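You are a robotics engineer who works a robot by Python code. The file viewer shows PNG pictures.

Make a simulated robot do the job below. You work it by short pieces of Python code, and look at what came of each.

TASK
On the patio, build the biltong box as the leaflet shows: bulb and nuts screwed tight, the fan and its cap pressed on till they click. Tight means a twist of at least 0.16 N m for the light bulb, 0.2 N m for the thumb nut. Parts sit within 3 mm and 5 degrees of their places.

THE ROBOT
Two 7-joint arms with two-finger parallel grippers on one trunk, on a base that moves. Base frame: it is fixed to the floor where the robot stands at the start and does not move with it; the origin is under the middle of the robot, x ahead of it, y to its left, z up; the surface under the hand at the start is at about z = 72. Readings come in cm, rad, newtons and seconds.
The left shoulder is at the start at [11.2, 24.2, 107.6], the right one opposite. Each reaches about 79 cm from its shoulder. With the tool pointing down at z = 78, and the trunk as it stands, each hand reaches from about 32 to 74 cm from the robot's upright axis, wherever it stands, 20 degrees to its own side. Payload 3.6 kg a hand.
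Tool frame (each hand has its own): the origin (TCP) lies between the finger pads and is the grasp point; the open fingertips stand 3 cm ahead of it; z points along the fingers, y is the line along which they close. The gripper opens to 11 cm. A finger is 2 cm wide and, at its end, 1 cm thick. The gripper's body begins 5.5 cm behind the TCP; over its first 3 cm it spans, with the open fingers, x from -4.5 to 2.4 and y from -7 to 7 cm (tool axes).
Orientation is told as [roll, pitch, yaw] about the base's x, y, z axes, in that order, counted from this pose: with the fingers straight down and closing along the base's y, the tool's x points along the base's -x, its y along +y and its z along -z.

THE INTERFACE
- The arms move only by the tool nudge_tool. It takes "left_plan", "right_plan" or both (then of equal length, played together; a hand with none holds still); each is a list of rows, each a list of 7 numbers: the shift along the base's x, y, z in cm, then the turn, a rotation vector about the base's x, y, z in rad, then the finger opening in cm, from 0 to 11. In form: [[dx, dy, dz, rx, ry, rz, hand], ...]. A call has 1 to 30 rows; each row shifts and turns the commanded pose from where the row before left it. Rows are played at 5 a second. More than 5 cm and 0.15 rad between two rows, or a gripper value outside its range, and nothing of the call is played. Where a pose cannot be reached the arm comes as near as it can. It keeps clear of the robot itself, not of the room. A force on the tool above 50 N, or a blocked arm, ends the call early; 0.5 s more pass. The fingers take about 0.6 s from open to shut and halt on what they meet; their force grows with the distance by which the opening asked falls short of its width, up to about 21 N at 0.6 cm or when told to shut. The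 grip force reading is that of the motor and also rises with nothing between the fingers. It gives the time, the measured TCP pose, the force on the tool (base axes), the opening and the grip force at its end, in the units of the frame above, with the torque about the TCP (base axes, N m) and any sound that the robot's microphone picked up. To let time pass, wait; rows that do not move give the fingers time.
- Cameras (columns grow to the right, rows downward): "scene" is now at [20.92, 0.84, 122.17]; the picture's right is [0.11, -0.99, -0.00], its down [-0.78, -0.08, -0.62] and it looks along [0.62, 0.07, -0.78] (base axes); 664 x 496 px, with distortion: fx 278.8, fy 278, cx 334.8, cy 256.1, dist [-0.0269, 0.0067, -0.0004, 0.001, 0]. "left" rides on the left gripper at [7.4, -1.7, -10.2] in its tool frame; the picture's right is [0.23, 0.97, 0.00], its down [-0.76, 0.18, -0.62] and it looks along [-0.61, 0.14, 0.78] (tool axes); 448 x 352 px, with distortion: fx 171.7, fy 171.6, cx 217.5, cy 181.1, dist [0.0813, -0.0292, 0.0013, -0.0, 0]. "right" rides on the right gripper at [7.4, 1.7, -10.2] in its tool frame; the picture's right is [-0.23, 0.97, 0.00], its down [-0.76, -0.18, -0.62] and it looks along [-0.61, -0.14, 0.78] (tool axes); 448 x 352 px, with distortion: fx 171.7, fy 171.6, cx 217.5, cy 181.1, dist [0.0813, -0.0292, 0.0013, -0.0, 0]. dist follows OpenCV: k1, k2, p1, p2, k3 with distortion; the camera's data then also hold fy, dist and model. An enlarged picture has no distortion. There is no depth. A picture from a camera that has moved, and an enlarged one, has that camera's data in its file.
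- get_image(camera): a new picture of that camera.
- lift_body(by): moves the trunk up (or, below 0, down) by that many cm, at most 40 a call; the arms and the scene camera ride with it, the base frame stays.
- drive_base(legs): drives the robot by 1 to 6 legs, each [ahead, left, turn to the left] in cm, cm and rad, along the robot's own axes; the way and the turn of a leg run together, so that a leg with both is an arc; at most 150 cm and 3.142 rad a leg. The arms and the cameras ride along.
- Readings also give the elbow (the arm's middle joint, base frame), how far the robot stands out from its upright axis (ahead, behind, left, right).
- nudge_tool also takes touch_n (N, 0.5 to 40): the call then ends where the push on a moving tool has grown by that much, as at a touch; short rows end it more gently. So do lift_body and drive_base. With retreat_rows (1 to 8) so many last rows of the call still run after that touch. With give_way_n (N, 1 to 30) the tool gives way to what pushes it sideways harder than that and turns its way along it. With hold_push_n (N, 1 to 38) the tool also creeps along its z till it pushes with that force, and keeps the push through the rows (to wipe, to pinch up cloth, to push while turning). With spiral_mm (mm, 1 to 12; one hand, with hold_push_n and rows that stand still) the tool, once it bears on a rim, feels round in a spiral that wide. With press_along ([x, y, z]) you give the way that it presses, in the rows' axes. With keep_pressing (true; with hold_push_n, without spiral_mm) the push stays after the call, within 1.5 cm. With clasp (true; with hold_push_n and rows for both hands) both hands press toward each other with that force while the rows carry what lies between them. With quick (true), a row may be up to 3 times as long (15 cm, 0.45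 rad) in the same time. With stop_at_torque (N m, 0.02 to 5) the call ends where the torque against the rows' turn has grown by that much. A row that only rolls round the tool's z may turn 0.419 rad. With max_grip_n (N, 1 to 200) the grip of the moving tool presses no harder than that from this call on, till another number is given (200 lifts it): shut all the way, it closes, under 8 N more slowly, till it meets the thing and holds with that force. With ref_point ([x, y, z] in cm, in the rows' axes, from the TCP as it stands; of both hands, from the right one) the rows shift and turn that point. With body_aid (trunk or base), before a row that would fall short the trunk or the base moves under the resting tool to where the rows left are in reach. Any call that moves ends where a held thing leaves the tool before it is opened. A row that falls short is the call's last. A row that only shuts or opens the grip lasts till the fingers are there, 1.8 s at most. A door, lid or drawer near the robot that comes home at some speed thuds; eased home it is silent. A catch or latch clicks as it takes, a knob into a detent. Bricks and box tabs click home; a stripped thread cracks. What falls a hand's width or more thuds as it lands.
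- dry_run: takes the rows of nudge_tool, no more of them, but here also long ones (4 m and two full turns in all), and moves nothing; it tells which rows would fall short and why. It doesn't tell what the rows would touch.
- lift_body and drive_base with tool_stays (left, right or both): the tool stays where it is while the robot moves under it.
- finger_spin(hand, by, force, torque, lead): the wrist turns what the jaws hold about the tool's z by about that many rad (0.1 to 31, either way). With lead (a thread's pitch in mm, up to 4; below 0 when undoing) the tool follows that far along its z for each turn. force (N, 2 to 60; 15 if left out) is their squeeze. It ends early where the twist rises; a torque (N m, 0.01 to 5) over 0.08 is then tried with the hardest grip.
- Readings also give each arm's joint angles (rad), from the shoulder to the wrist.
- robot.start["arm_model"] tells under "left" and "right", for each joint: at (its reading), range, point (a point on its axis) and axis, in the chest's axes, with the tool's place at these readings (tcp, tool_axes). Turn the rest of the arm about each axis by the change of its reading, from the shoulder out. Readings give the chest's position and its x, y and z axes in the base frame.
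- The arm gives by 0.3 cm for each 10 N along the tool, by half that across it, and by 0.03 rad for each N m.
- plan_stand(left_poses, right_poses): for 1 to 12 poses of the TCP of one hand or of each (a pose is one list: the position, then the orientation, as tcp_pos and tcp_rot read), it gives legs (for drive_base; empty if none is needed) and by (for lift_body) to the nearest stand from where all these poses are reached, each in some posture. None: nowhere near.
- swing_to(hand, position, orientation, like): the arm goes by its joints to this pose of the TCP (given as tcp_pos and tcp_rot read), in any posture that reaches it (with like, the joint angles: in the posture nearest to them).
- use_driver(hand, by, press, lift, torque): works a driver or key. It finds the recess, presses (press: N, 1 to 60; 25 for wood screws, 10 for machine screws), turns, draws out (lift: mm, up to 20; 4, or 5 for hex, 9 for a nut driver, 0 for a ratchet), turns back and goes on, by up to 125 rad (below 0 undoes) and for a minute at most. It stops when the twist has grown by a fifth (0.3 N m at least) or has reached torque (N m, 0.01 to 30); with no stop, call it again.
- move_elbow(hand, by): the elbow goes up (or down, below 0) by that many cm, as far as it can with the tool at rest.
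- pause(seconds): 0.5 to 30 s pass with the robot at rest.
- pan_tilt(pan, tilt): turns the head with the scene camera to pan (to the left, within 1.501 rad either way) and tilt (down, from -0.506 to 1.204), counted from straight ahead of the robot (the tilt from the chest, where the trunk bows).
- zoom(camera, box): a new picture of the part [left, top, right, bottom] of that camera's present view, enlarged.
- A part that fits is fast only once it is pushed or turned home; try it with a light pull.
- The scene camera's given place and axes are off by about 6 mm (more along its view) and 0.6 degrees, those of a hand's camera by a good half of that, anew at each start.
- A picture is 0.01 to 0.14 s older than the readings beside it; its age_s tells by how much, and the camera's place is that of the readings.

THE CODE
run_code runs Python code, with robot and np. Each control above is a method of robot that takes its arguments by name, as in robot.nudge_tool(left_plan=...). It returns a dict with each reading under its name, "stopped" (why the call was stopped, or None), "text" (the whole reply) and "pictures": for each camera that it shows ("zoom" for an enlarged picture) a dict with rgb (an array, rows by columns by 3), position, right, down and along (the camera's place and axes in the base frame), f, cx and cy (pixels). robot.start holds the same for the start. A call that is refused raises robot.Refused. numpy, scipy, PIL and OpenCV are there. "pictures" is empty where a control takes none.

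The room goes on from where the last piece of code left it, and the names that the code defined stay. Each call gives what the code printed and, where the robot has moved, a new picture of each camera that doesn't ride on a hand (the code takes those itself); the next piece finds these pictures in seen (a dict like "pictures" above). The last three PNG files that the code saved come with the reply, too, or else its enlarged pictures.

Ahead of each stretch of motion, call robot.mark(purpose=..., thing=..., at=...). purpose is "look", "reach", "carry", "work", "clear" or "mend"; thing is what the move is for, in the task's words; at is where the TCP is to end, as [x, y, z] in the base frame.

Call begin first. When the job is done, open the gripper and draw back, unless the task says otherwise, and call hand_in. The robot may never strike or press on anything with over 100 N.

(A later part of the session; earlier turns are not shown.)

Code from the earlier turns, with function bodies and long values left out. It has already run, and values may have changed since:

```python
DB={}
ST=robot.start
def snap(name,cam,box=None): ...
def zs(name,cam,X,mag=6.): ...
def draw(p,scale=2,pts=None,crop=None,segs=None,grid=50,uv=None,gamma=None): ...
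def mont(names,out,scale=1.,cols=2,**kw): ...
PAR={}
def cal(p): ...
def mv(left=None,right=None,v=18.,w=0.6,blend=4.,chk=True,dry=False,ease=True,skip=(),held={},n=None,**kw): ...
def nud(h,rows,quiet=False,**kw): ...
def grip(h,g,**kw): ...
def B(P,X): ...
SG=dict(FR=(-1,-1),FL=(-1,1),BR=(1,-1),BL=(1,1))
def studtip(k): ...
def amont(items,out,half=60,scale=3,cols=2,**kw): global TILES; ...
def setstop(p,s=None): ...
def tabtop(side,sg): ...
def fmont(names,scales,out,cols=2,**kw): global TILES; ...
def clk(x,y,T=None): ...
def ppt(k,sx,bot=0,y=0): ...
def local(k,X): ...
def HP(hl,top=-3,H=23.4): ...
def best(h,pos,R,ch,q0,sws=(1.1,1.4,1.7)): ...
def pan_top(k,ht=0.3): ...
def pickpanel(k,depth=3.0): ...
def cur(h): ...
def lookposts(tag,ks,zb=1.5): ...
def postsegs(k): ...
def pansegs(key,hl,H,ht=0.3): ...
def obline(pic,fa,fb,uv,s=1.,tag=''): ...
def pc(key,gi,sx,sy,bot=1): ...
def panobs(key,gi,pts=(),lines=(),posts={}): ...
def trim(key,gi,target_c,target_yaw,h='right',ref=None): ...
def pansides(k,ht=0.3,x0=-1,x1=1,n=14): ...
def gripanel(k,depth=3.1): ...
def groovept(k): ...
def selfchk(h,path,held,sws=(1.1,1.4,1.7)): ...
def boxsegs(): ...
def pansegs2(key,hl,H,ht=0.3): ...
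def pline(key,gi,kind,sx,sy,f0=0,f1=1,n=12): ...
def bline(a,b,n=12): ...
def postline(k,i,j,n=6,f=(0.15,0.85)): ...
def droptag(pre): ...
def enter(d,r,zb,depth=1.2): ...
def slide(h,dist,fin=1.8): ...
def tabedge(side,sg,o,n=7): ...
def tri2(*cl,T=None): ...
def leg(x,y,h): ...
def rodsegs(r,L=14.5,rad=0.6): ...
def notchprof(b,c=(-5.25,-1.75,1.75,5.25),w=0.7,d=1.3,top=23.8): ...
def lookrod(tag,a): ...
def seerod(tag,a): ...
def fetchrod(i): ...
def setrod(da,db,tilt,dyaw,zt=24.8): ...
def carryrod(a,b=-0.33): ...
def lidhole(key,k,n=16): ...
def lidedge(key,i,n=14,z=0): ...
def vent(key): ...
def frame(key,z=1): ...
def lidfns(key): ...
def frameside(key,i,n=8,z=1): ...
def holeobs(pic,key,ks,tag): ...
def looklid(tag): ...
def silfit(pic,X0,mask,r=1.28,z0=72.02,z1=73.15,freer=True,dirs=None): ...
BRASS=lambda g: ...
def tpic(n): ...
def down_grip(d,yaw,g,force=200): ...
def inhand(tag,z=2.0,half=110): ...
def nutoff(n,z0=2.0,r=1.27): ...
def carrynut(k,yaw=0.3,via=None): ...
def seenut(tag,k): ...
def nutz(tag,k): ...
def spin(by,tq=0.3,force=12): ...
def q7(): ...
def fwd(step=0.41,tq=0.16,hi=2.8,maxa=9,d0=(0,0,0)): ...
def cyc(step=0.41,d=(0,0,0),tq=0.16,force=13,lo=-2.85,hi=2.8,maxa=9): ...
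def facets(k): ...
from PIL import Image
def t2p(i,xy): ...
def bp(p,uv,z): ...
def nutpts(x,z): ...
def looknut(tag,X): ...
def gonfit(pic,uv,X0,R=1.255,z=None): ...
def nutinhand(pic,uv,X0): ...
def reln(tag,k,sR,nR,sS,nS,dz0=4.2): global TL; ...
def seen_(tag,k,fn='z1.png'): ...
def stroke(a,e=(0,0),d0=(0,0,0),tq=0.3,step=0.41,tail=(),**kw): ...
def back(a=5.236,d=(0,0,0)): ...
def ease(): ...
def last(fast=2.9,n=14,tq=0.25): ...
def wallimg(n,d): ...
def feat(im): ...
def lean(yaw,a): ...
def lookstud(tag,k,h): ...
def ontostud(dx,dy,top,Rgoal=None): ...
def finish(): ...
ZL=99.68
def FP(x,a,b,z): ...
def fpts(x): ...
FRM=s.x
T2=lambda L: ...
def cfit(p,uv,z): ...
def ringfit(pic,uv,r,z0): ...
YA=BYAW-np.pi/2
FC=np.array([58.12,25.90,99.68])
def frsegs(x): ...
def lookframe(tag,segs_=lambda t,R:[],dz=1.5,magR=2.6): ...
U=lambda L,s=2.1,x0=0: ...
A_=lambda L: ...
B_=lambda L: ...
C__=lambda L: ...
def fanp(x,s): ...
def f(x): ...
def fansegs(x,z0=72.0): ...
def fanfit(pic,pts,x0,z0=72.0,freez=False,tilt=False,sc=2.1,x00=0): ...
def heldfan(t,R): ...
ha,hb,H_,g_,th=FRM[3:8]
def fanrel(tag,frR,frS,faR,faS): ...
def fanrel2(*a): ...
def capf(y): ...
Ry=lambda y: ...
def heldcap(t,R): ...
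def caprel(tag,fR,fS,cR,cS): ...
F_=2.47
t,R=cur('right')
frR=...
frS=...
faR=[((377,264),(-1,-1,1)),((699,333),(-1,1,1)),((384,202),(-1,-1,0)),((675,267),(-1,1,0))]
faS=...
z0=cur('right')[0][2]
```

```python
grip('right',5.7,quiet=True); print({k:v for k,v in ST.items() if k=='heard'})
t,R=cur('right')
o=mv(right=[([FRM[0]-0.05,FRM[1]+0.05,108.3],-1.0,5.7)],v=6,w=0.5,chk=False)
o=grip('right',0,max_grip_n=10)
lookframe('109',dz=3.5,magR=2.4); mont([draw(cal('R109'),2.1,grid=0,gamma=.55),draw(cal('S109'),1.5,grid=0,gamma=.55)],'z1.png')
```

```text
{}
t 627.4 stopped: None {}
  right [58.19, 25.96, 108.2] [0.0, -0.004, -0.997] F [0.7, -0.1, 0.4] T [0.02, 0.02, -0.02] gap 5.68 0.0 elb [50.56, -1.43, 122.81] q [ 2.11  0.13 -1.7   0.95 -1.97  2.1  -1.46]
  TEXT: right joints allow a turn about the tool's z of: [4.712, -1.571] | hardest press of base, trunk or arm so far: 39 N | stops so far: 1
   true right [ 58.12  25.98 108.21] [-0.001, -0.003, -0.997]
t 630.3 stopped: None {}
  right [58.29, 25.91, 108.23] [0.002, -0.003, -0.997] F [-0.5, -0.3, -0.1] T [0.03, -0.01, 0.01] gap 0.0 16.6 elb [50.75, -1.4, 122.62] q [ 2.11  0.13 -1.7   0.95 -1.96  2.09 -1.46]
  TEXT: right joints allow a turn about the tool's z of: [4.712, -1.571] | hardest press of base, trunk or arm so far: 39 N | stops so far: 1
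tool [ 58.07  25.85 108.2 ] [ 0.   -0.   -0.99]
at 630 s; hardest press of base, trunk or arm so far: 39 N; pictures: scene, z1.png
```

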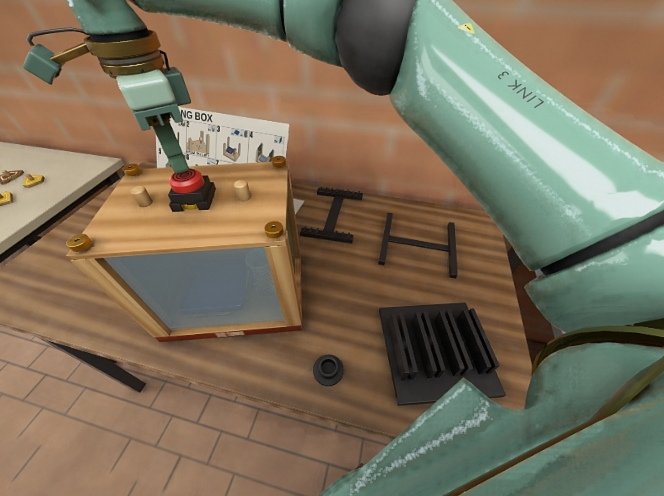

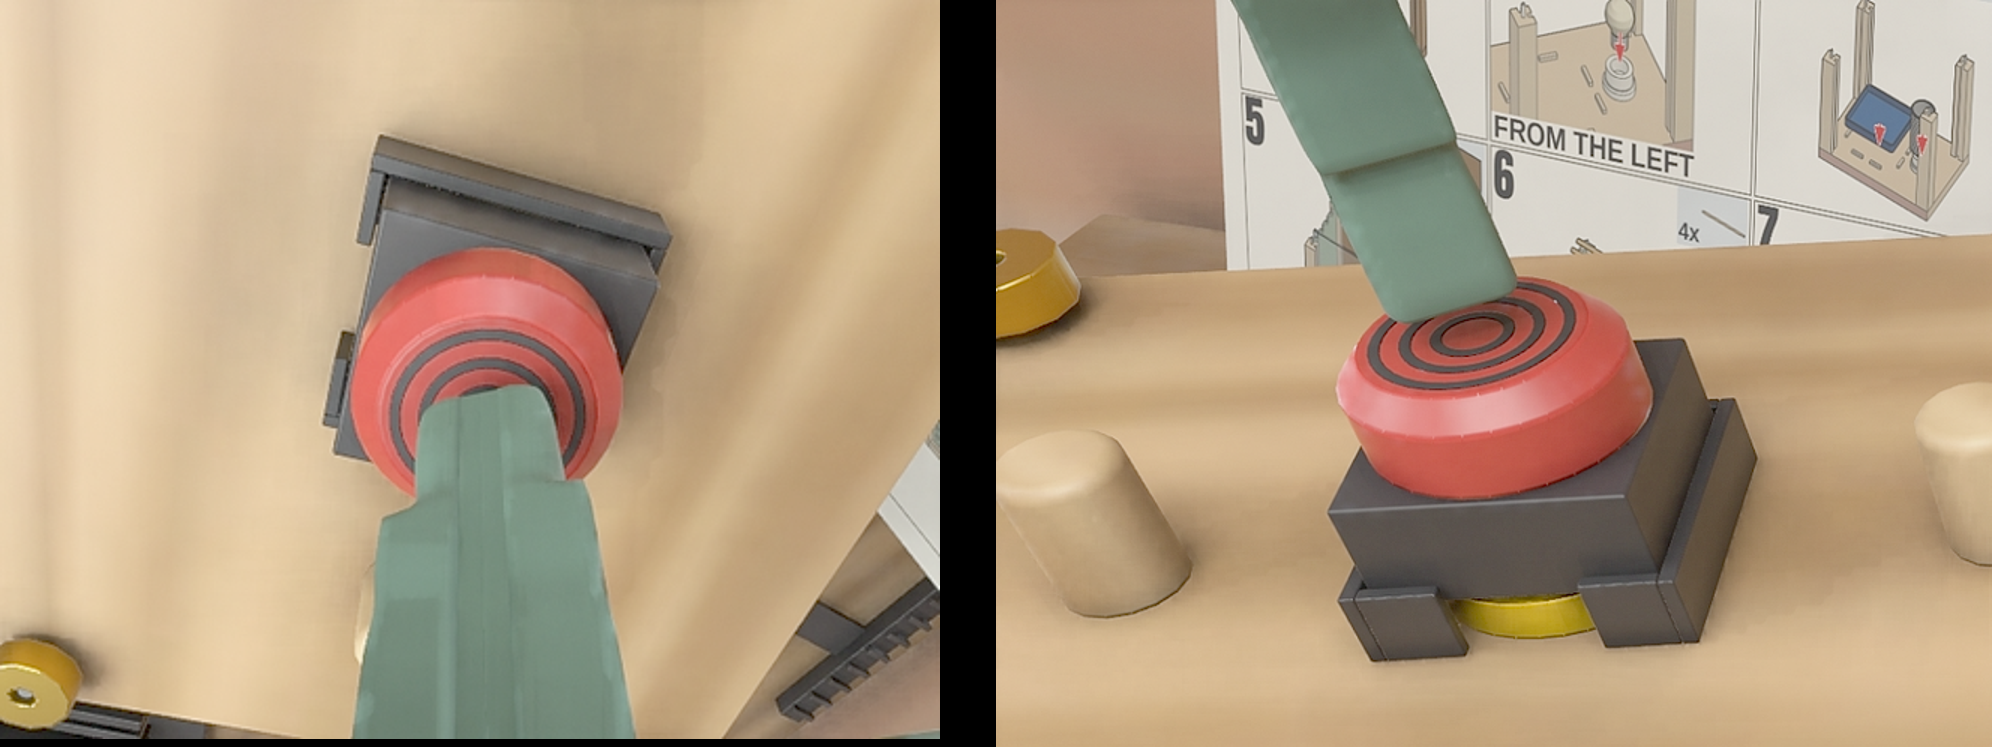

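```python
robot.mark(purpose='work',thing='fan',at=[float(FRM[0]),float(FRM[1]),107.1]); z0=cur('right')[0][2]
o=nud('right',[[0,0,-0.25,0,0,0,0],[0,0,-0.35,0,0,0,0],[0,0,-0.2,0,0,0,0]]+[[0,0,-0.13,0,0,0,0]]*6+[[0,0,0,0,0,0,0]]*2,touch_n=18)
print('sank %.2f'%(z0-cur('right')[0][2]))
lookframe('110',dz=3.5,magR=2.4); mont([draw(cal('R110'),2.1,grid=0,gamma=.55),draw(cal('S110'),1.5,grid=0,gamma=.55)],'z1.png')
```

```text
t 632.7 stopped: None {}
  right [58.1, 26.0, 107.23] [0.005, 0.003, -0.995] F [0.9, 3.0, 12.8] T [0.01, 0.03, -0.01] gap 0.0 17.0 elb [51.27, -1.91, 122.17] q [ 2.09  0.14 -1.7   0.97 -1.97  2.06 -1.43]
  TEXT: right joints allow a turn about the tool's z of: [4.712, -1.571] | hardest press of base, trunk or arm so far: 39 N | stops so far: 1
sank 0.99
tool [ 58.09  25.97 107.21] [ 0.01  0.   -0.99]
at 633 s; hardest press of base, trunk or arm so far: 39 N; pictures: scene, z1.png
```

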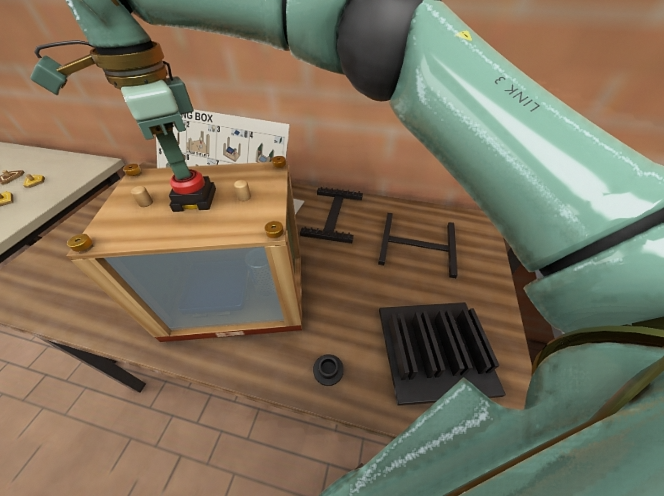

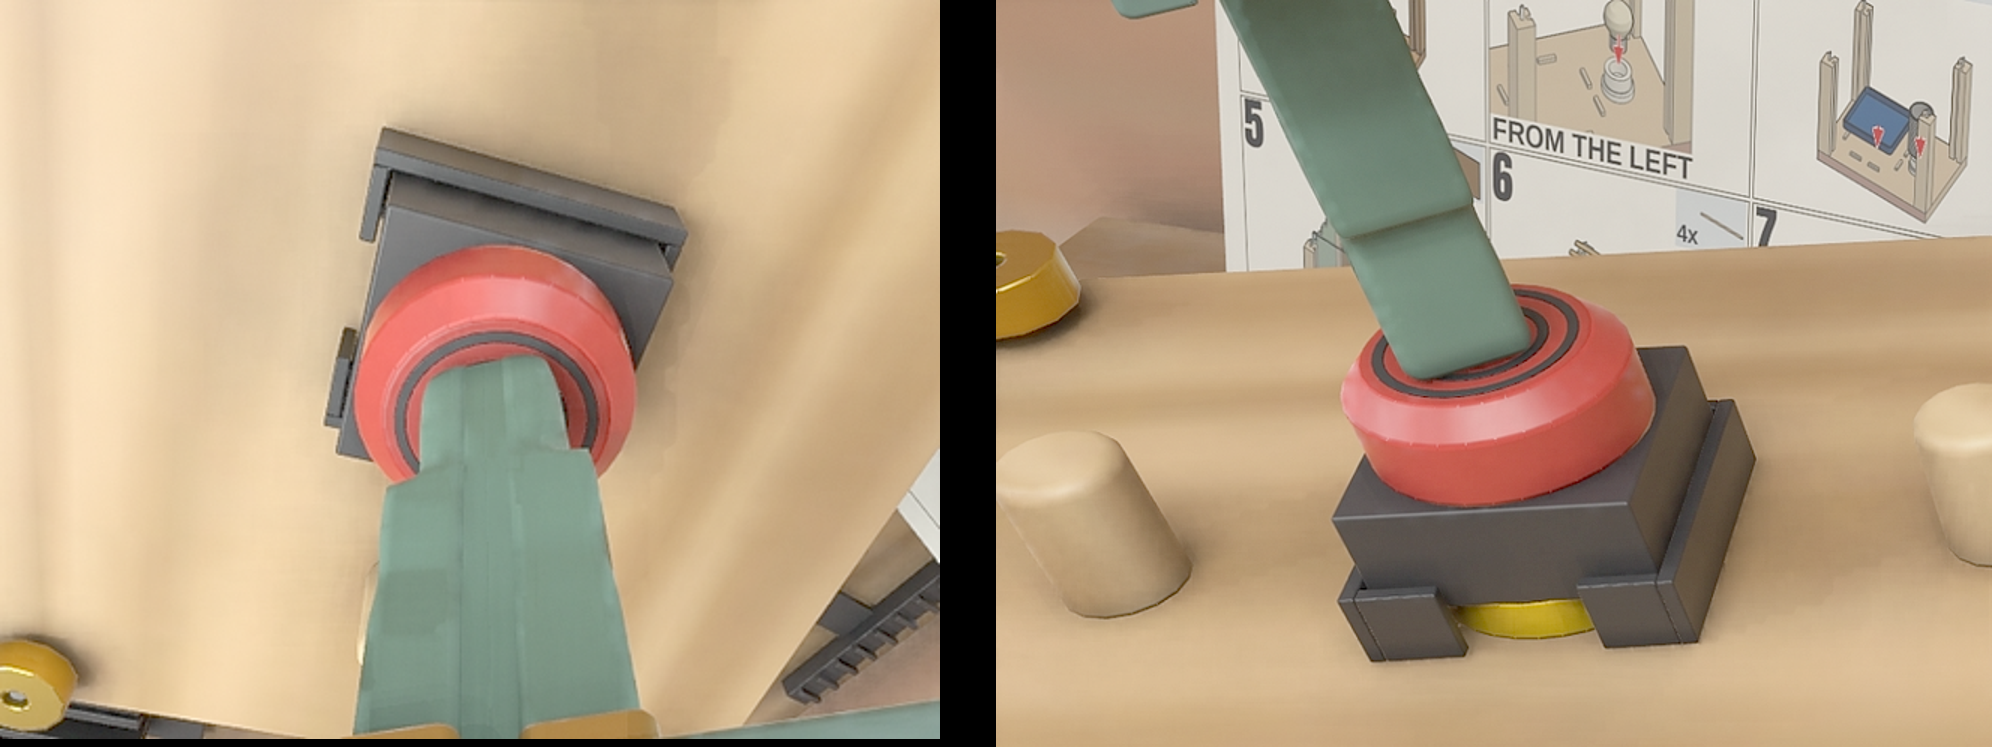

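```python
z0=cur('right')[0][2]
o=nud('right',[[0.015,0.05,-0.1,0,0,0,0],[0,0.02,-0.13,0,0,0,0],[0,0,-0.13,0,0,0,0]]+[[0,0,0,0,0,0,0]]*2,touch_n=14)
print('sank %.2f'%(z0-cur('right')[0][2]))
lookframe('111',dz=3.5,magR=2.4)
def cmp(names,fn='z1.png'):
    amont([(n,FP(FRM,-2.47,2.47,2.0)) for n in names],fn,48,4,len(names),gamma=.5)
cmp(['S103','S109','S110','S111'])
```

```text
t 633.9 stopped: None {}
  right [58.09, 26.0, 107.23] [0.009, 0.0, -0.998] F [1.4, 0.1, 20.9] T [-0.04, 0.03, -0.01] gap 0.0 16.4 elb [50.79, -1.66, 122.27] q [ 2.09  0.14 -1.7   0.97 -1.97  2.06 -1.43]
  TEXT: right joints allow a turn about the tool's z of: [4.712, -1.571] | hardest press of base, trunk or arm so far: 39 N | stops so far: 1
sank 0.00
tool [ 58.08  25.97 107.21] [ 0.01  0.   -1.  ]
at 634 s; hardest press of base, trunk or arm so far: 39 N; pictures: scene, z1.png
```

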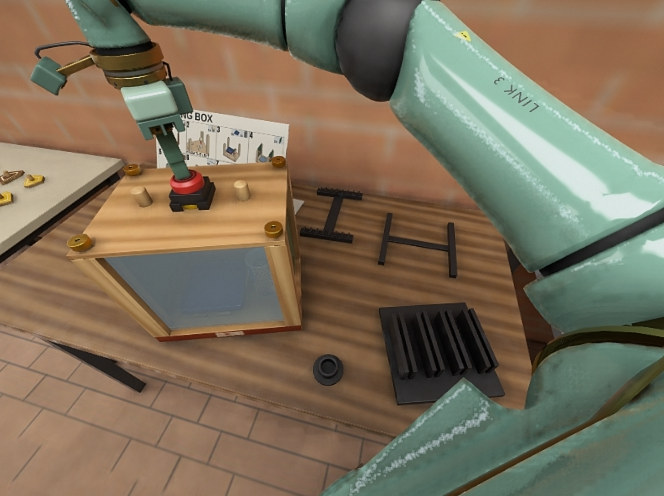

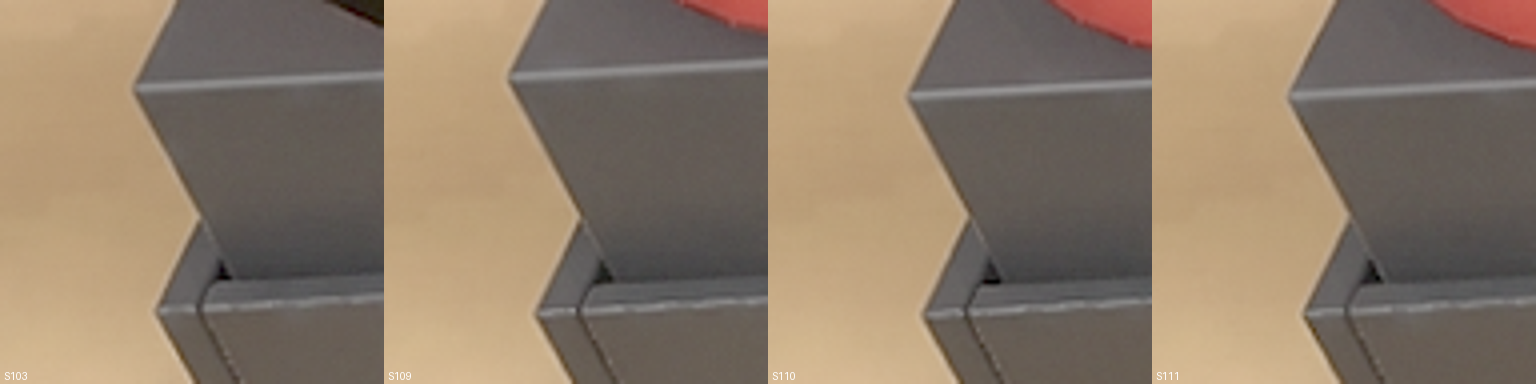

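```python
robot.mark(purpose='mend',thing='fan',at=[float(FRM[0]),float(FRM[1]),104.2])
o=nud('right',[[0,0,0.4,0,0,0,0],[0,0,0.6,0,0,0,0],[0,0,0.4,0,0,-0.08,3.0]],quiet=True,max_grip_n=200); print(o.get('heard'))
o=mv(right=[([FRM[0],FRM[1]-0.03,107.8],YA,6.4),([FRM[0],FRM[1]-0.03,104.25],YA,6.4)],v=7,w=0.6,blend=0.5,chk=False)
lookframe('112',dz=2.5,magR=2.4); mont([draw(cal('R112'),2.1,grid=0,gamma=.55,segs=frsegs(FRM)),draw(cal('S112'),1.5,grid=0,gamma=.55)],'z1.png')
cmp(['S103','S109','S111','S112'],'z2.png')
```

```text
None
t 637.2 stopped: None {}
  right [58.26, 25.68, 104.33] [0.0, 0.004, -1.482] F [-0.5, -1.1, 0.3] T [-0.02, 0.02, -0.02] gap 6.41 0.0 elb [51.75, -2.29, 120.29] q [ 2.02  0.18 -1.66  1.04 -2.01  2.03 -0.88]
  TEXT: right joints allow a turn about the tool's z of: [4.189, -2.094] | hardest press of base, trunk or arm so far: 39 N | stops so far: 1
   true right [ 58.14  25.65 104.27] [0.0, 0.004, -1.481]
tool [ 58.02  25.61 104.22] [ 0.    0.   -1.48]
at 637 s; hardest press of base, trunk or arm so far: 39 N; pictures: scene, z1.png, z2.png
```

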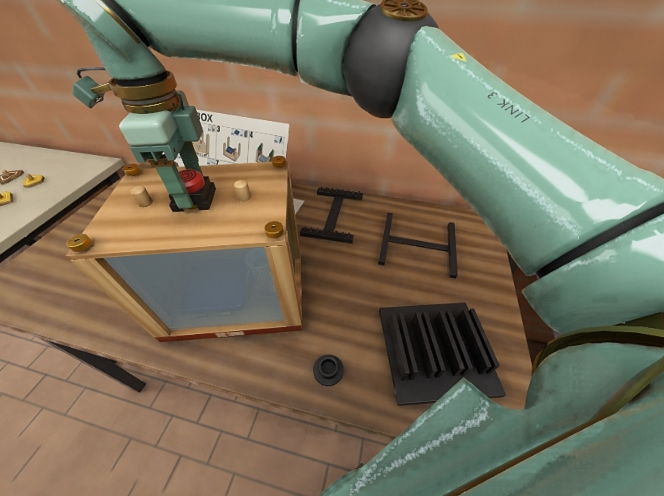

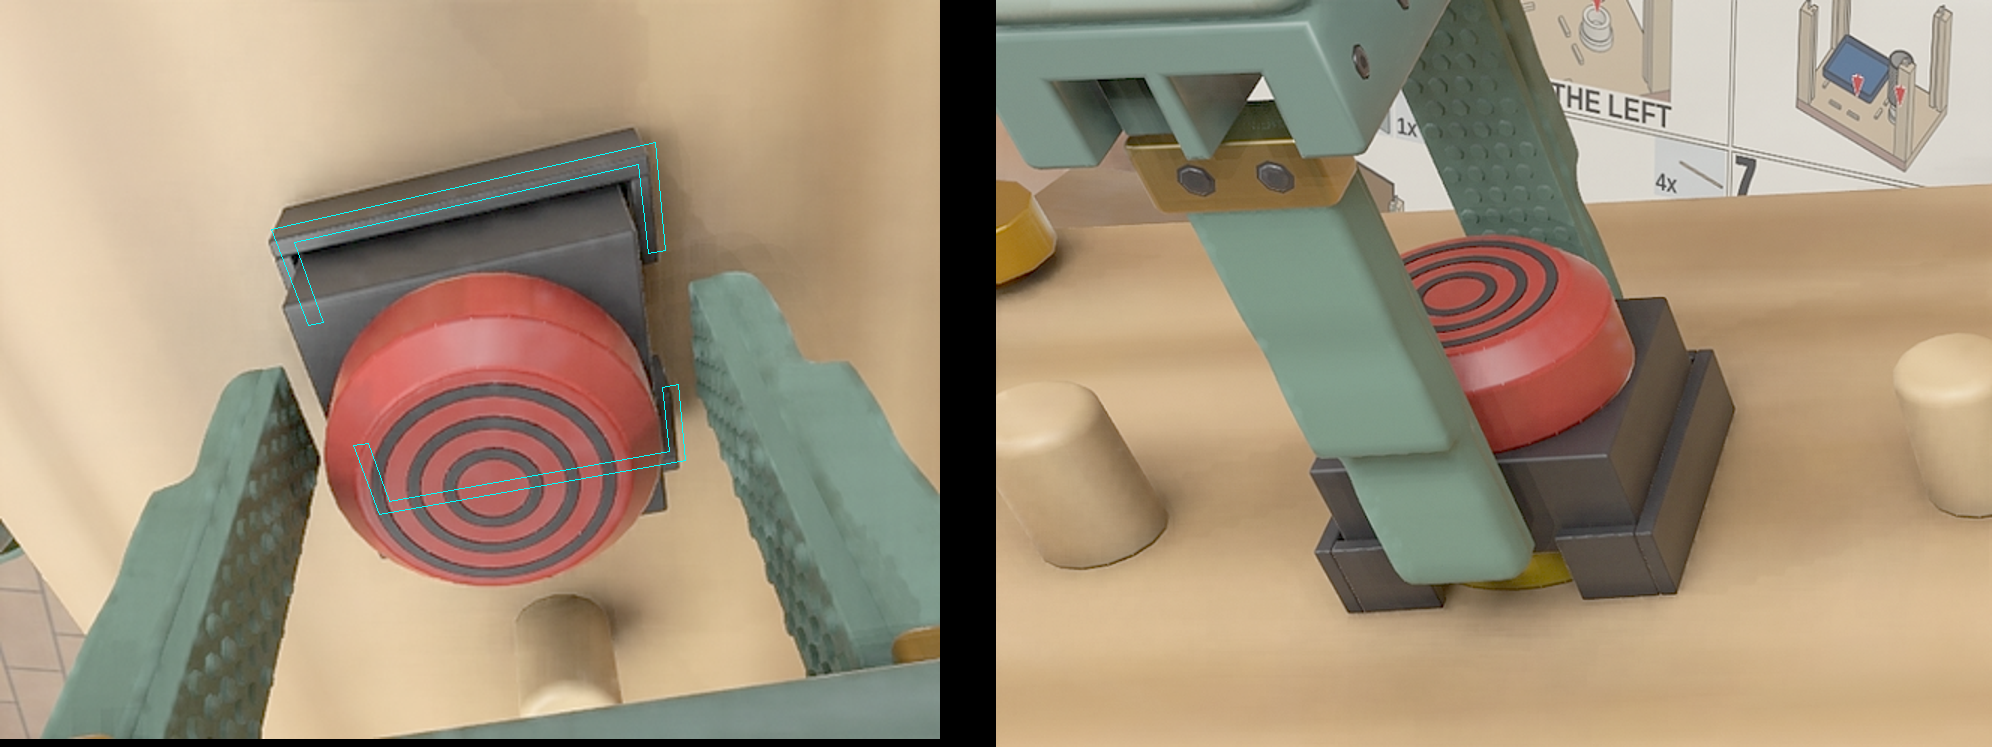

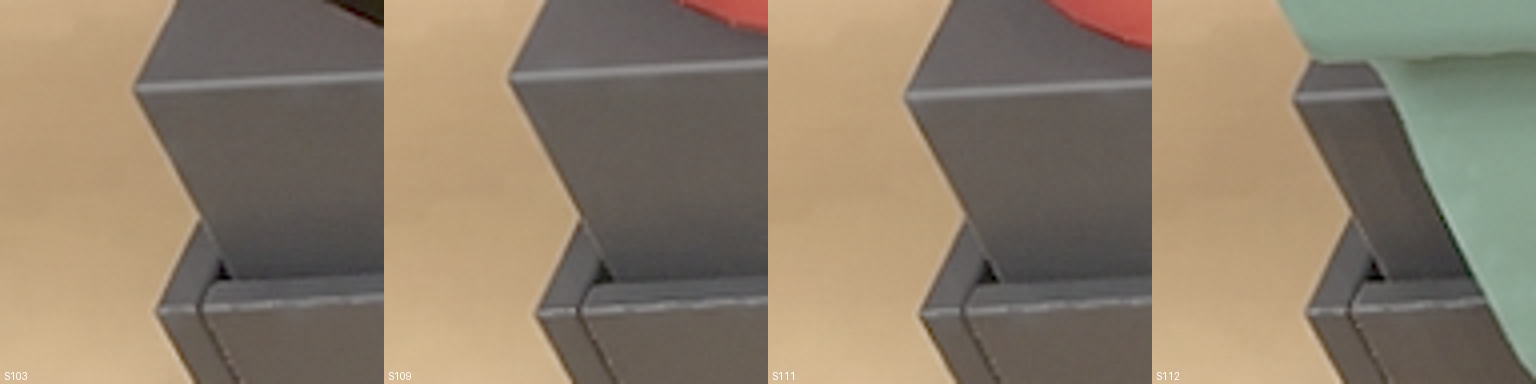

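```python
o=grip('right',0,max_grip_n=200); z0=cur('right')[0][2]
o=nud('right',[[0,0,0.08,0,0,0,0]]*3+[[0,0,0.2,0,0,0,0],[0,0,0.4,0,0,0,0]]+[[0,0,0.5,0,0,0,0]]*4+[[0,0,0.25,0,0,0,0]],touch_n=3)
print('rose %.2f'%(cur('right')[0][2]-z0))
lookframe('113',dz=3.5,magR=2.4); mont([draw(cal('R113'),2.1,grid=0,gamma=.55),draw(cal('S113'),1.5,grid=0,gamma=.55)],'z1.png')
```

```text
t 638.1 stopped: None {'heard': 'snap'}
  right [58.22, 25.85, 104.22] [0.0, 0.004, -1.48] F [-0.6, 1.6, 1.9] T [0.01, 0.06, 0.0] gap 4.89 21.3 elb [51.68, -2.54, 120.24] q [ 2.02  0.18 -1.66  1.03 -2.01  2.03 -0.88]
  TEXT: right joints allow a turn about the tool's z of: [4.189, -2.094] | heard: snap | hardest press of base, trunk or arm so far: 39 N | stops so far: 1
t 639.4 stopped: stopped in row 4 (right hand): the force on the tool changed by as much as was asked; the commanded pose now lies on the row's line, as far along as the tool got {}
  right [58.23, 25.85, 104.22] [0.0, 0.003, -1.481] F [-0.6, 2.2, 0.2] T [-0.02, 0.01, -0.04] gap 4.89 21.2 elb [51.68, -2.54, 120.24] q [ 2.02  0.18 -1.66  1.04 -2.01  2.03 -0.88]
  TEXT: right joints allow a turn about the tool's z of: [4.189, -2.094] | hardest press of base, trunk or arm so far: 39 N | stops so far: 1 | stopped in row 4 (right hand): the force on the tool changed by as much as was asked; the commanded pose now lies on the row's line, as far along as the tool got
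rose 0.00
tool [ 58.18  25.79 104.22] [-0.    0.01 -1.48]
at 639 s; hardest press of base, trunk or arm so far: 39 N; pictures: scene, z1.png
```

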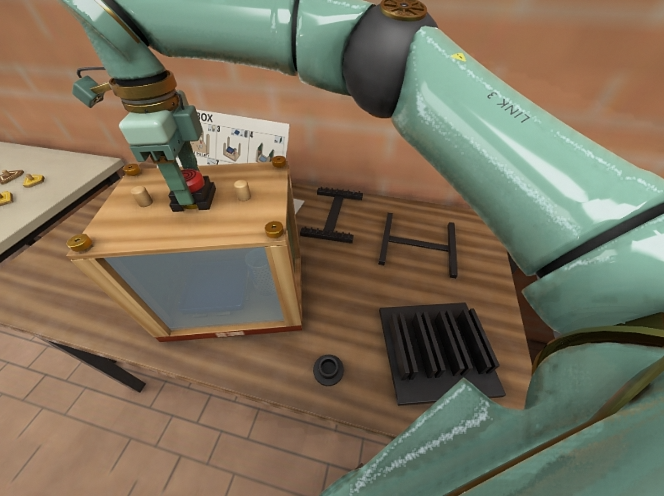

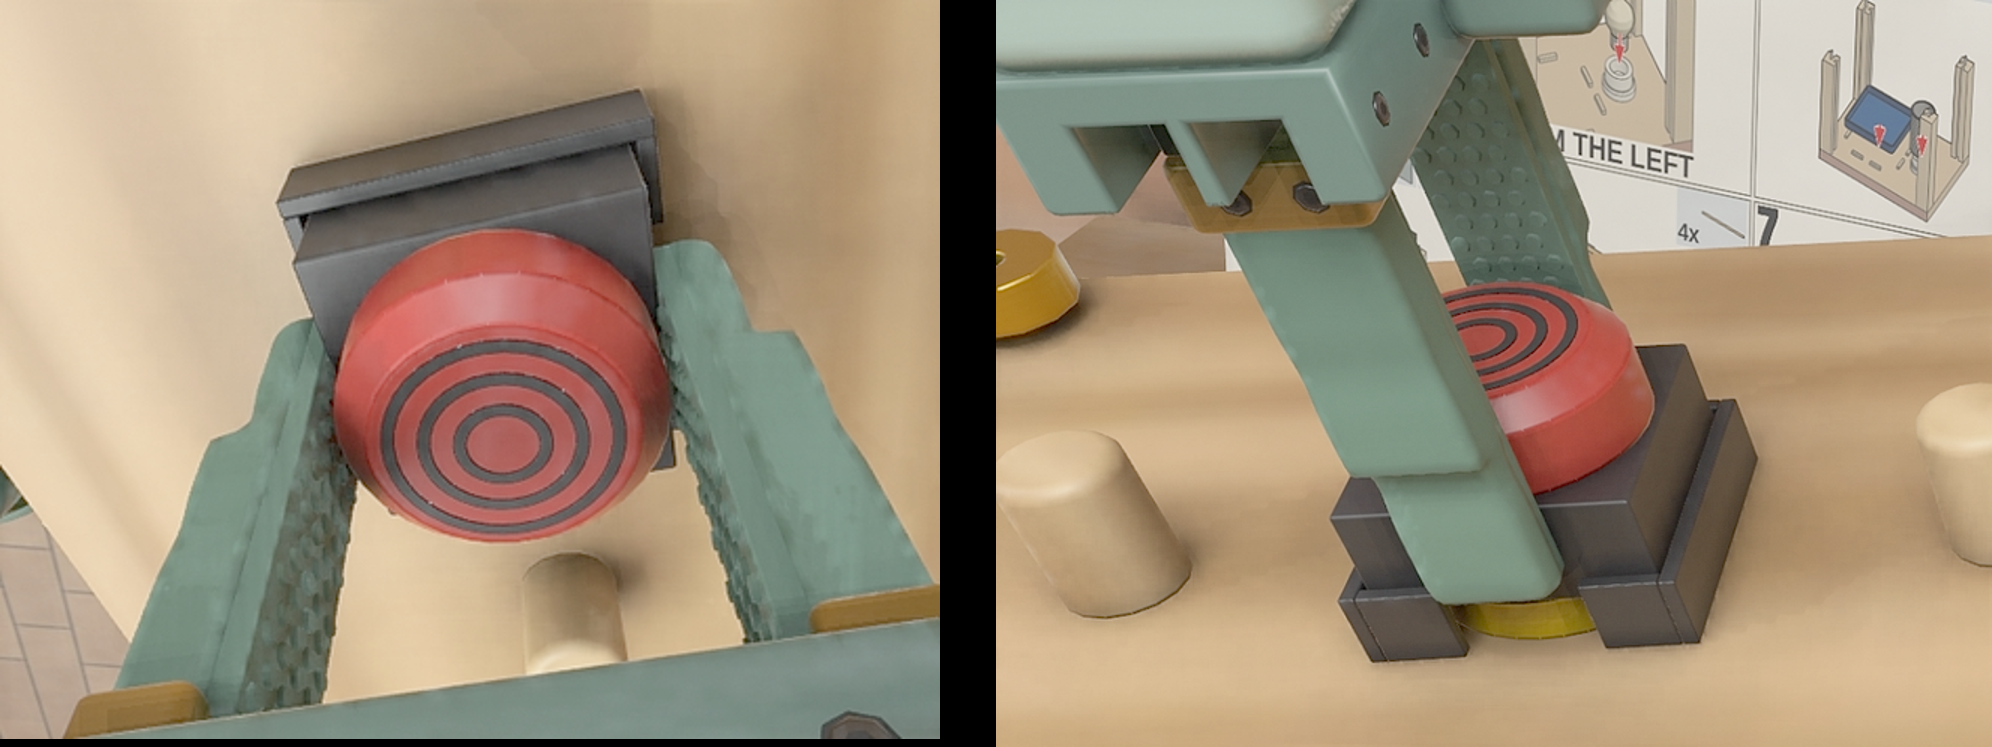

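```python
t,R=cur('right'); END=[50.,-8.,113.]
robot.mark(purpose='clear',thing='fan',at=END)
o=grip('right',6.6)
wr=[([t[0],t[1],111.5],None,6.6),(END,-1.0,8.0)]
o=mv(right=wr,v=18,w=0.6,blend=3)
zs('S114','scene',FC+[0,0,2.5],6); setstop('S114'); snap('S114w','scene'); zs('S114b','scene',B(PAR,[0,0,14]),2.3)
cmp(['S103','S113','S114'],'z2.png')
mont([draw(cal('S114'),1.45,grid=0,gamma=.6),draw(DB['S114b'],1.45,grid=0)],'z1.png')
```

```text
t 639.7 stopped: None {}
  right [58.25, 25.68, 104.32] [-0.001, 0.003, -1.481] F [-0.8, 0.5, 0.6] T [-0.01, 0.01, 0.01] gap 6.6 0.0 elb [52.08, -2.32, 120.03] q [ 2.02  0.18 -1.66  1.03 -2.01  2.03 -0.89]
  TEXT: right joints allow a turn about the tool's z of: [4.189, -2.094] | hardest press of base, trunk or arm so far: 39 N | stops so far: 1
right 15 rows; ik err 0.109 margin [0.   0.54 0.26 0.31 0.81 0.65 1.66] {'fingers': (0.7, 'fan', 0), 'body': (6.9, 'fan', 0), 'cam': (10.9, 'knob1', 0), 'wrist': (9.9, 'fan', 0), 'forearm': (15.2, 'knob-1', 0), 'upper': (17.3, 'nutFR', 0)}
t 643.3 stopped: None {}
  right [50.05, -7.9, 112.75] [0.0, -0.005, -0.999] F [-0.4, 0.0, 0.5] T [0.01, 0.0, 0.01] gap 7.99 0.1 elb [49.41, -35.18, 121.79] q [ 2.52  1.22 -1.69  2.2  -1.92  2.4  -1.41]
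  TEXT: right joints allow a turn about the tool's z of: [4.538, -1.571] | hardest press of base, trunk or arm so far: 39 N | stops so far: 1
   true right [ 50.04  -7.86 112.8 ] [0.0, -0.004, -0.999]
at 643 s; hardest press of base, trunk or arm so far: 39 N; pictures: scene, z2.png, z1.png
```

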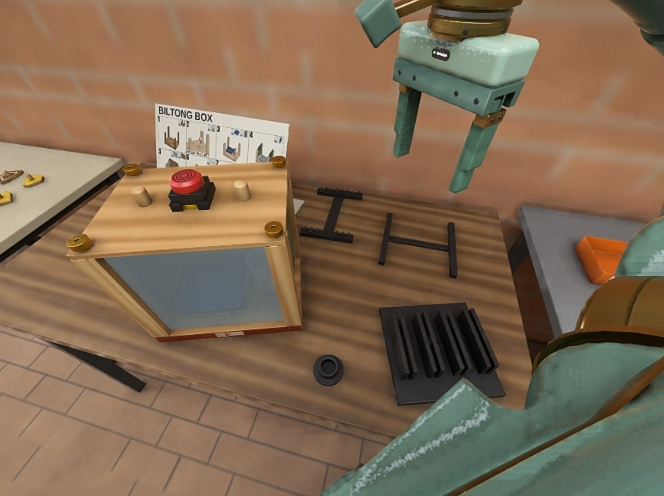

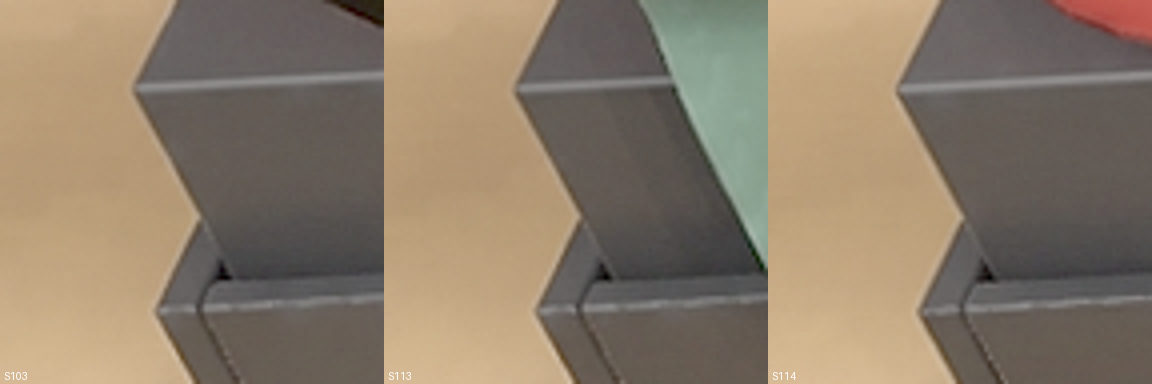

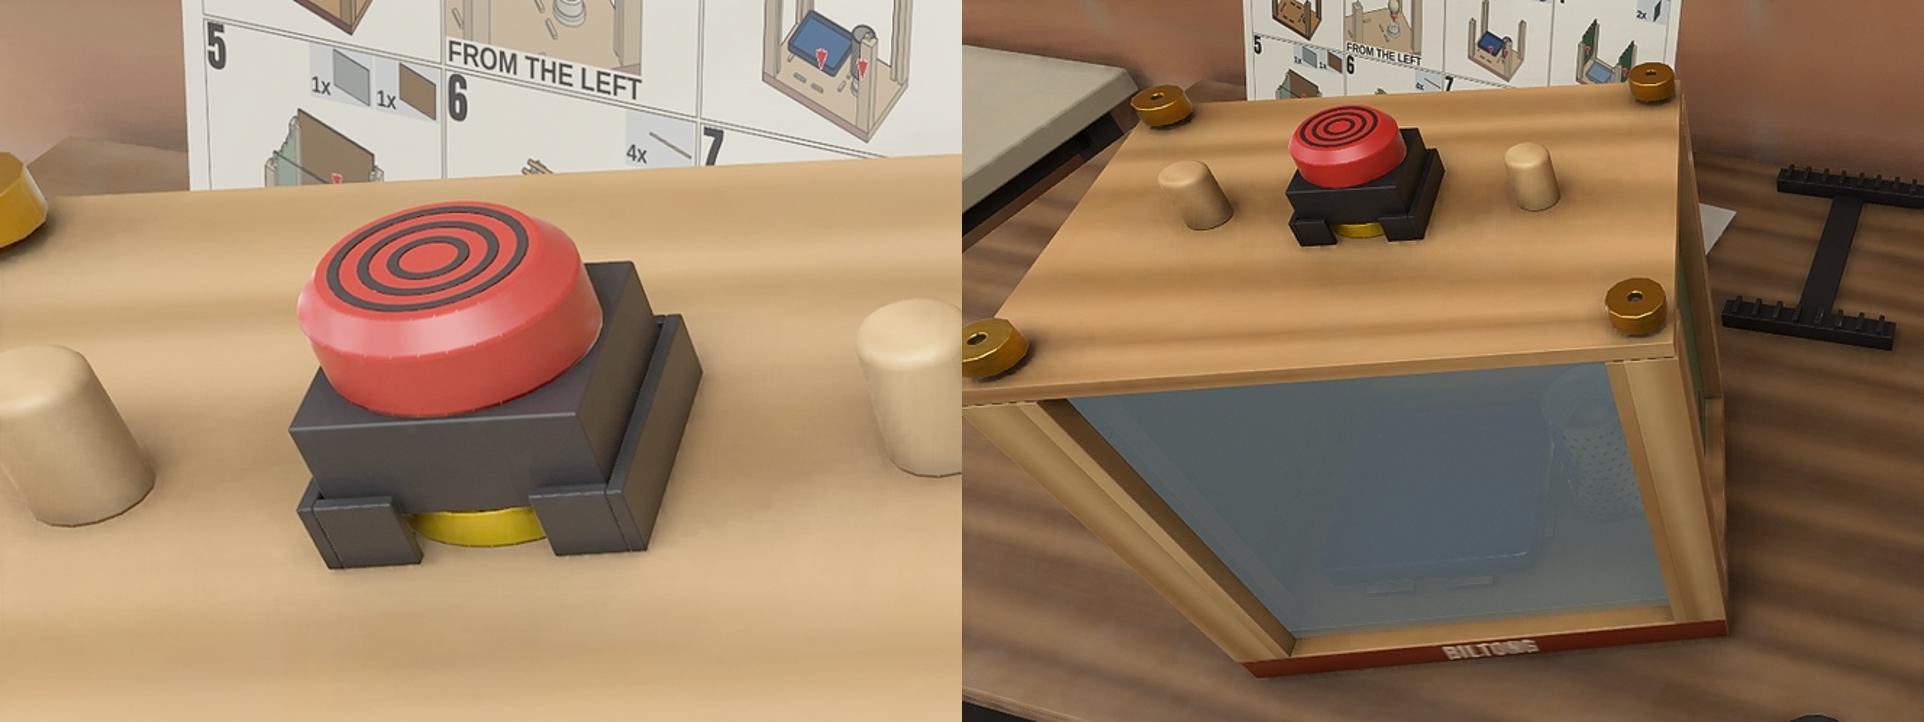

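```python
p=cal('S114'); UU=lambda L:(np.array(L,float)+.5)/1.45-.5
Pf=bp(p,UU([(290,430),(575,414),(631,261)]),ZL+2.82); cf=(Pf[0]+Pf[2])/2
cb,e=cfit(p,UU([(330,388),(370,409),(420,416),(480,409),(540,385),(585,352),(602,318)]),ZL+2.82); ct=bp(p,UU([(427,257)]),ZL+2.82+1.69)[0]
print('cap rim vs fan',cb[:2]-cf[:2],'r',cb[2],'cap top vs fan',ct[:2]-cf[:2])
for k in SG: zs('SF'+k,'scene',studtip(k)(PAR),6); setstop('SF'+k)
amont([('SF'+k,studtip(k)(PAR)-[0,0,.3]) for k in SG],'z1.png',80,3,4,gamma=.7)
zs('SFin','scene',B(PAR,[0,-3,5]),4.5); im=DB['SFin']['rgb'].astype(float); lo,hi=np.percentile(im,[2,92]); Image.fromarray(np.clip((im-lo)/(hi-lo)*255,0,255).astype(np.uint8)).resize((1328,992),Image.BICUBIC).save('z2.png')
print(ST['left_tcp_pos'],ST['left_finger_gap'],ST['right_tcp_pos'],ST['right_finger_gap'],ST['hardest press of base, trunk or arm so far'],ST['stops so far'])
```

```text
cap rim vs fan [0.15 0.12] r 2.430033036084308 cap top vs fan [0.14 0.11]
[14.31, 50.34, 102.01] 7.97 [50.05, -7.9, 112.75] 7.99 39 N 1
at 643 s; hardest press of base, trunk or arm so far: 39 N; pictures: z1.png, z2.png
```

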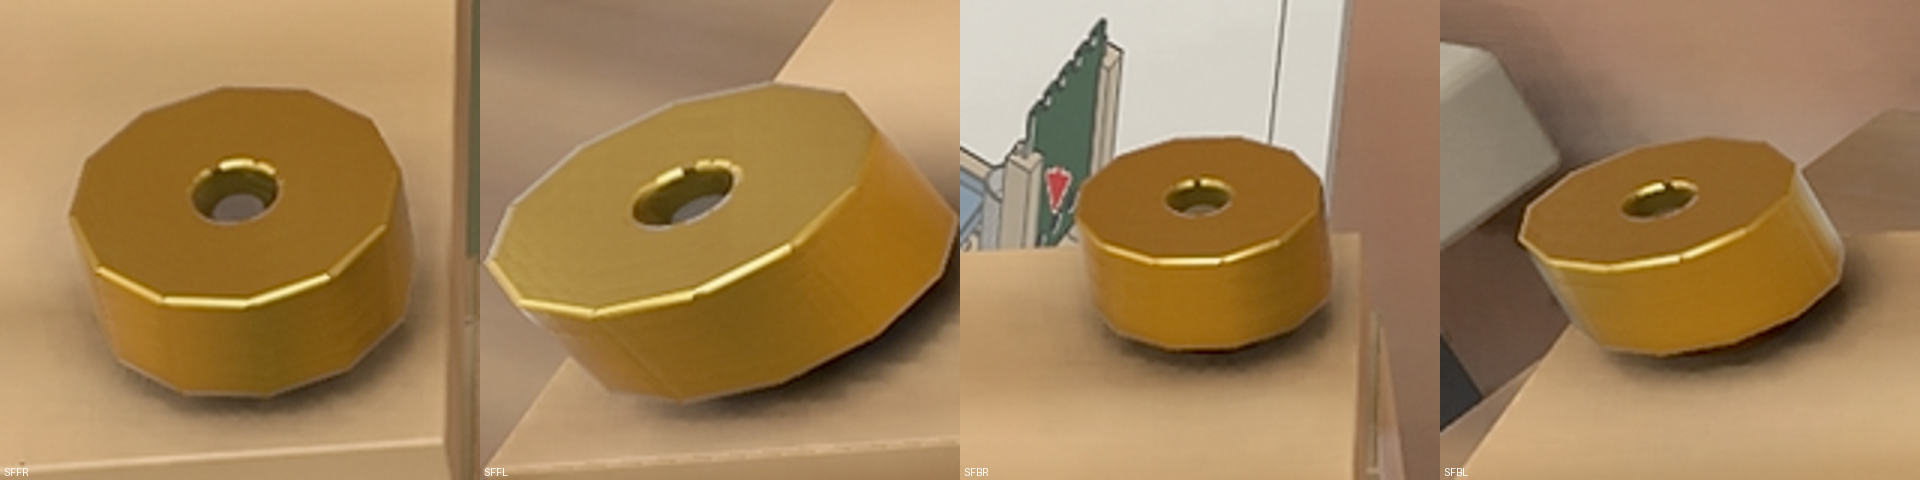

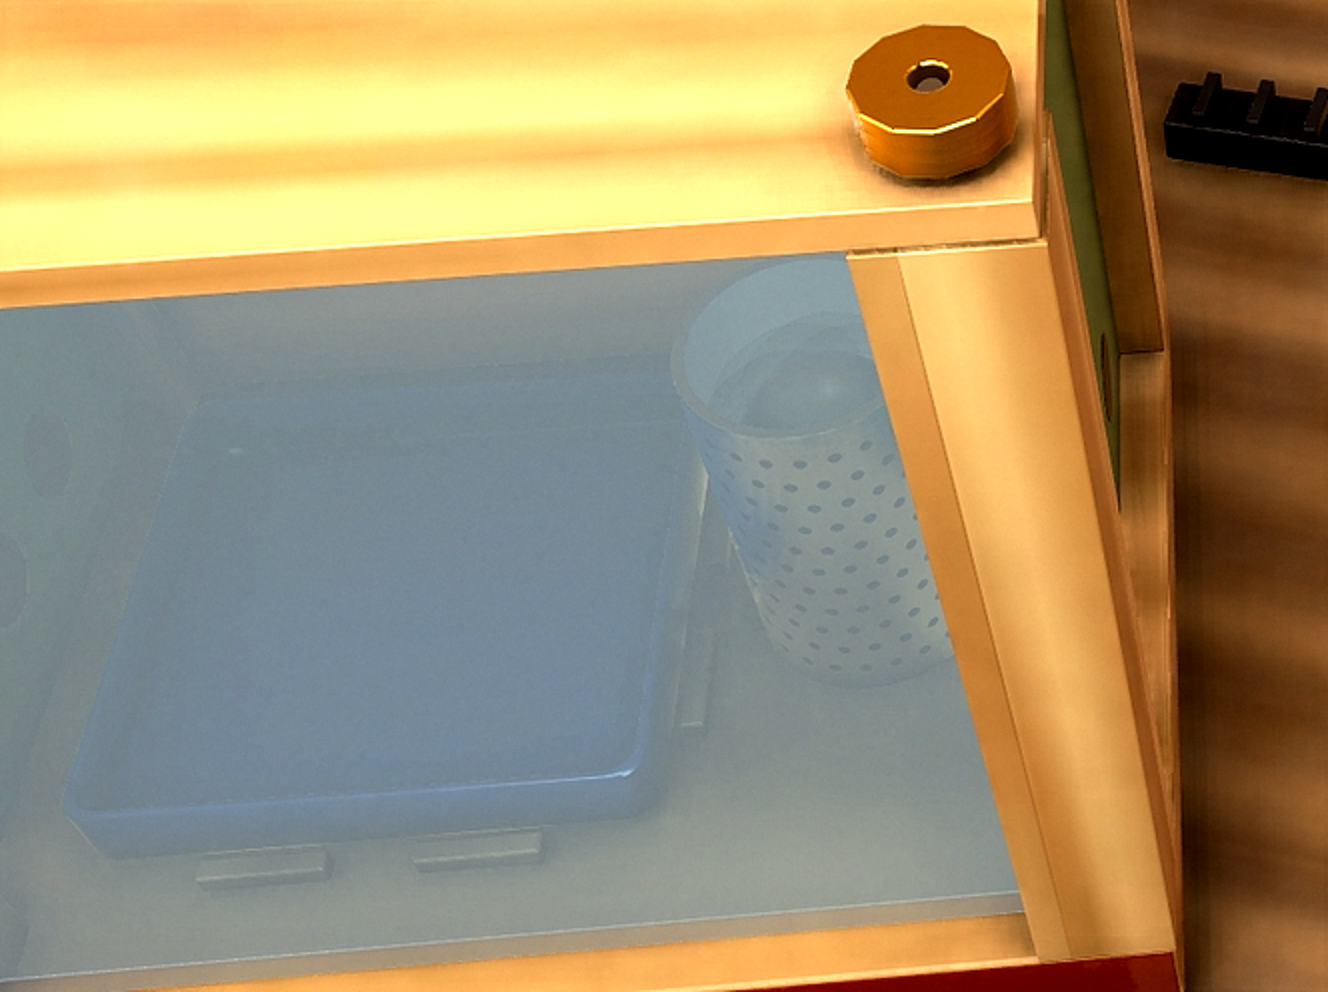

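```python
DB['Rfin']=DB['R113']; DB['Sfin']=DB['S114']
cv_=lambda L:[tuple((np.array(u)+.5)/1.45*1.5-.5+[996,0]) for u in L]
fR=[((291,170),(-ha,hb,0)),((641,89),(ha,hb,0)),((275,204),(-ha,hb,H_)),((654,115),(ha,hb,H_)),((293,262),(-F_,F_,2.82)),((644,187),(F_,F_,2.82)),((675,467),(F_,-F_,2.82))]
fS=list(zip(cv_([(290,430),(575,414),(631,261),(329,569),(646,549),(680,314),(703,372),(297,511)]),[(-F_,F_,2.82),(-F_,-F_,2.82),(F_,-F_,2.82),(-ha,hb,0),(-ha,-hb,0),(ha,-hb,H_),(ha,-hb,0),(-ha,hb,H_)]))
cR=dict(top=(503,444),bot=[(500,229),(420,250),(580,245),(365,305),(635,288)],up=[(500,274),(415,296),(590,292)])
cS=dict(top=cv_([(427,257)])[0],bot=cv_([(330,388),(370,409),(420,416),(480,409),(540,385),(585,352),(602,318)]),up=cv_([(298,312),(320,342),(380,358),(440,353),(510,329),(560,292),(579,256)]))
y=caprel('fin',fR,fS,cR,cS)
mont([draw(cal('S114'),5,crop=[190,200,430,330],grid=0,gamma=.45)],'z1.png')
draw(cal('R113'),5,crop=[130,60,330,200],grid=0,gamma=.45).save('z2.png')
```

```text
off [0.01 0.01] bottom over fan 0.06 cams [ 0.03 -0.06 -0.07  0.06  0.1  -0.03] size [2.38 1.23 1.71] rms 0.022
at 643 s; hardest press of base, trunk or arm so far: 39 N; pictures: z1.png, z2.png
```

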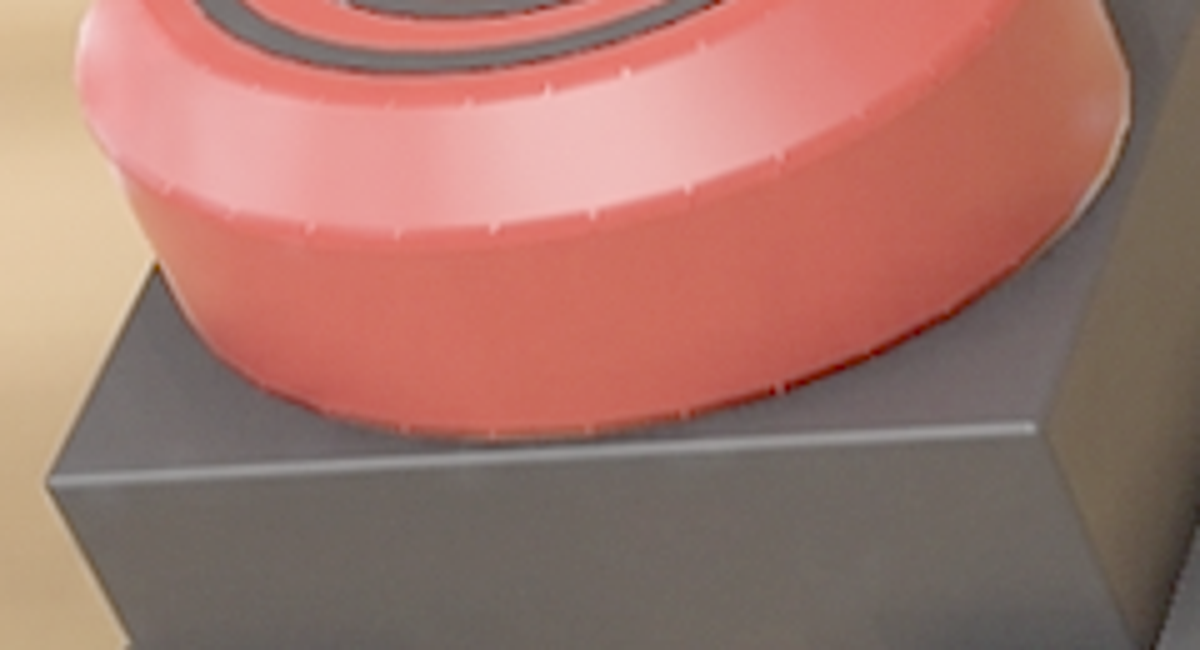

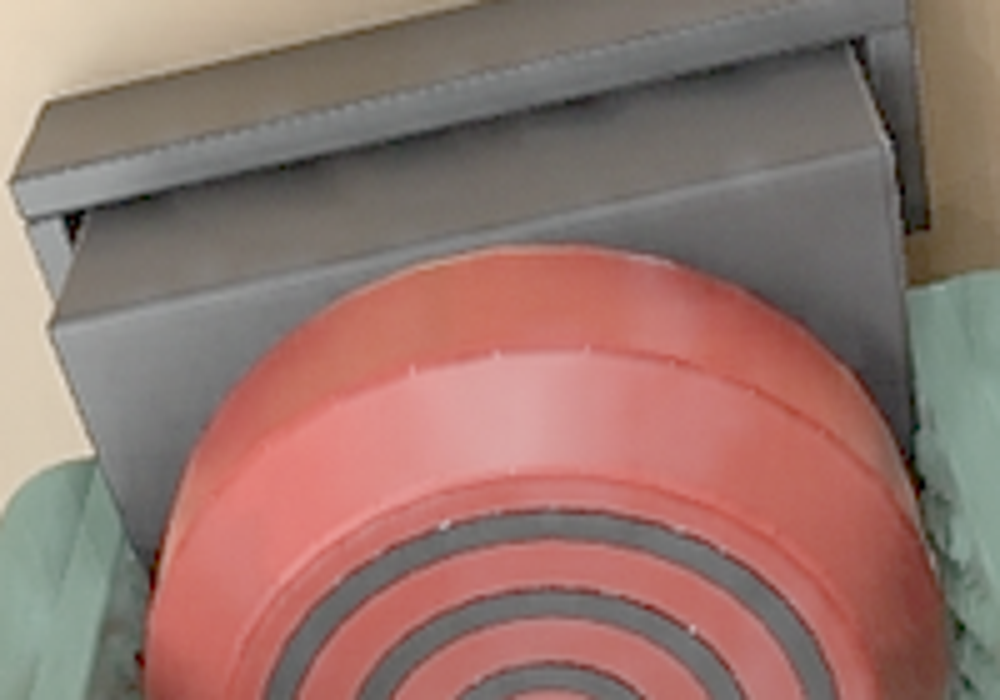

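Request:
hand_in()

```text
Handed in.
```

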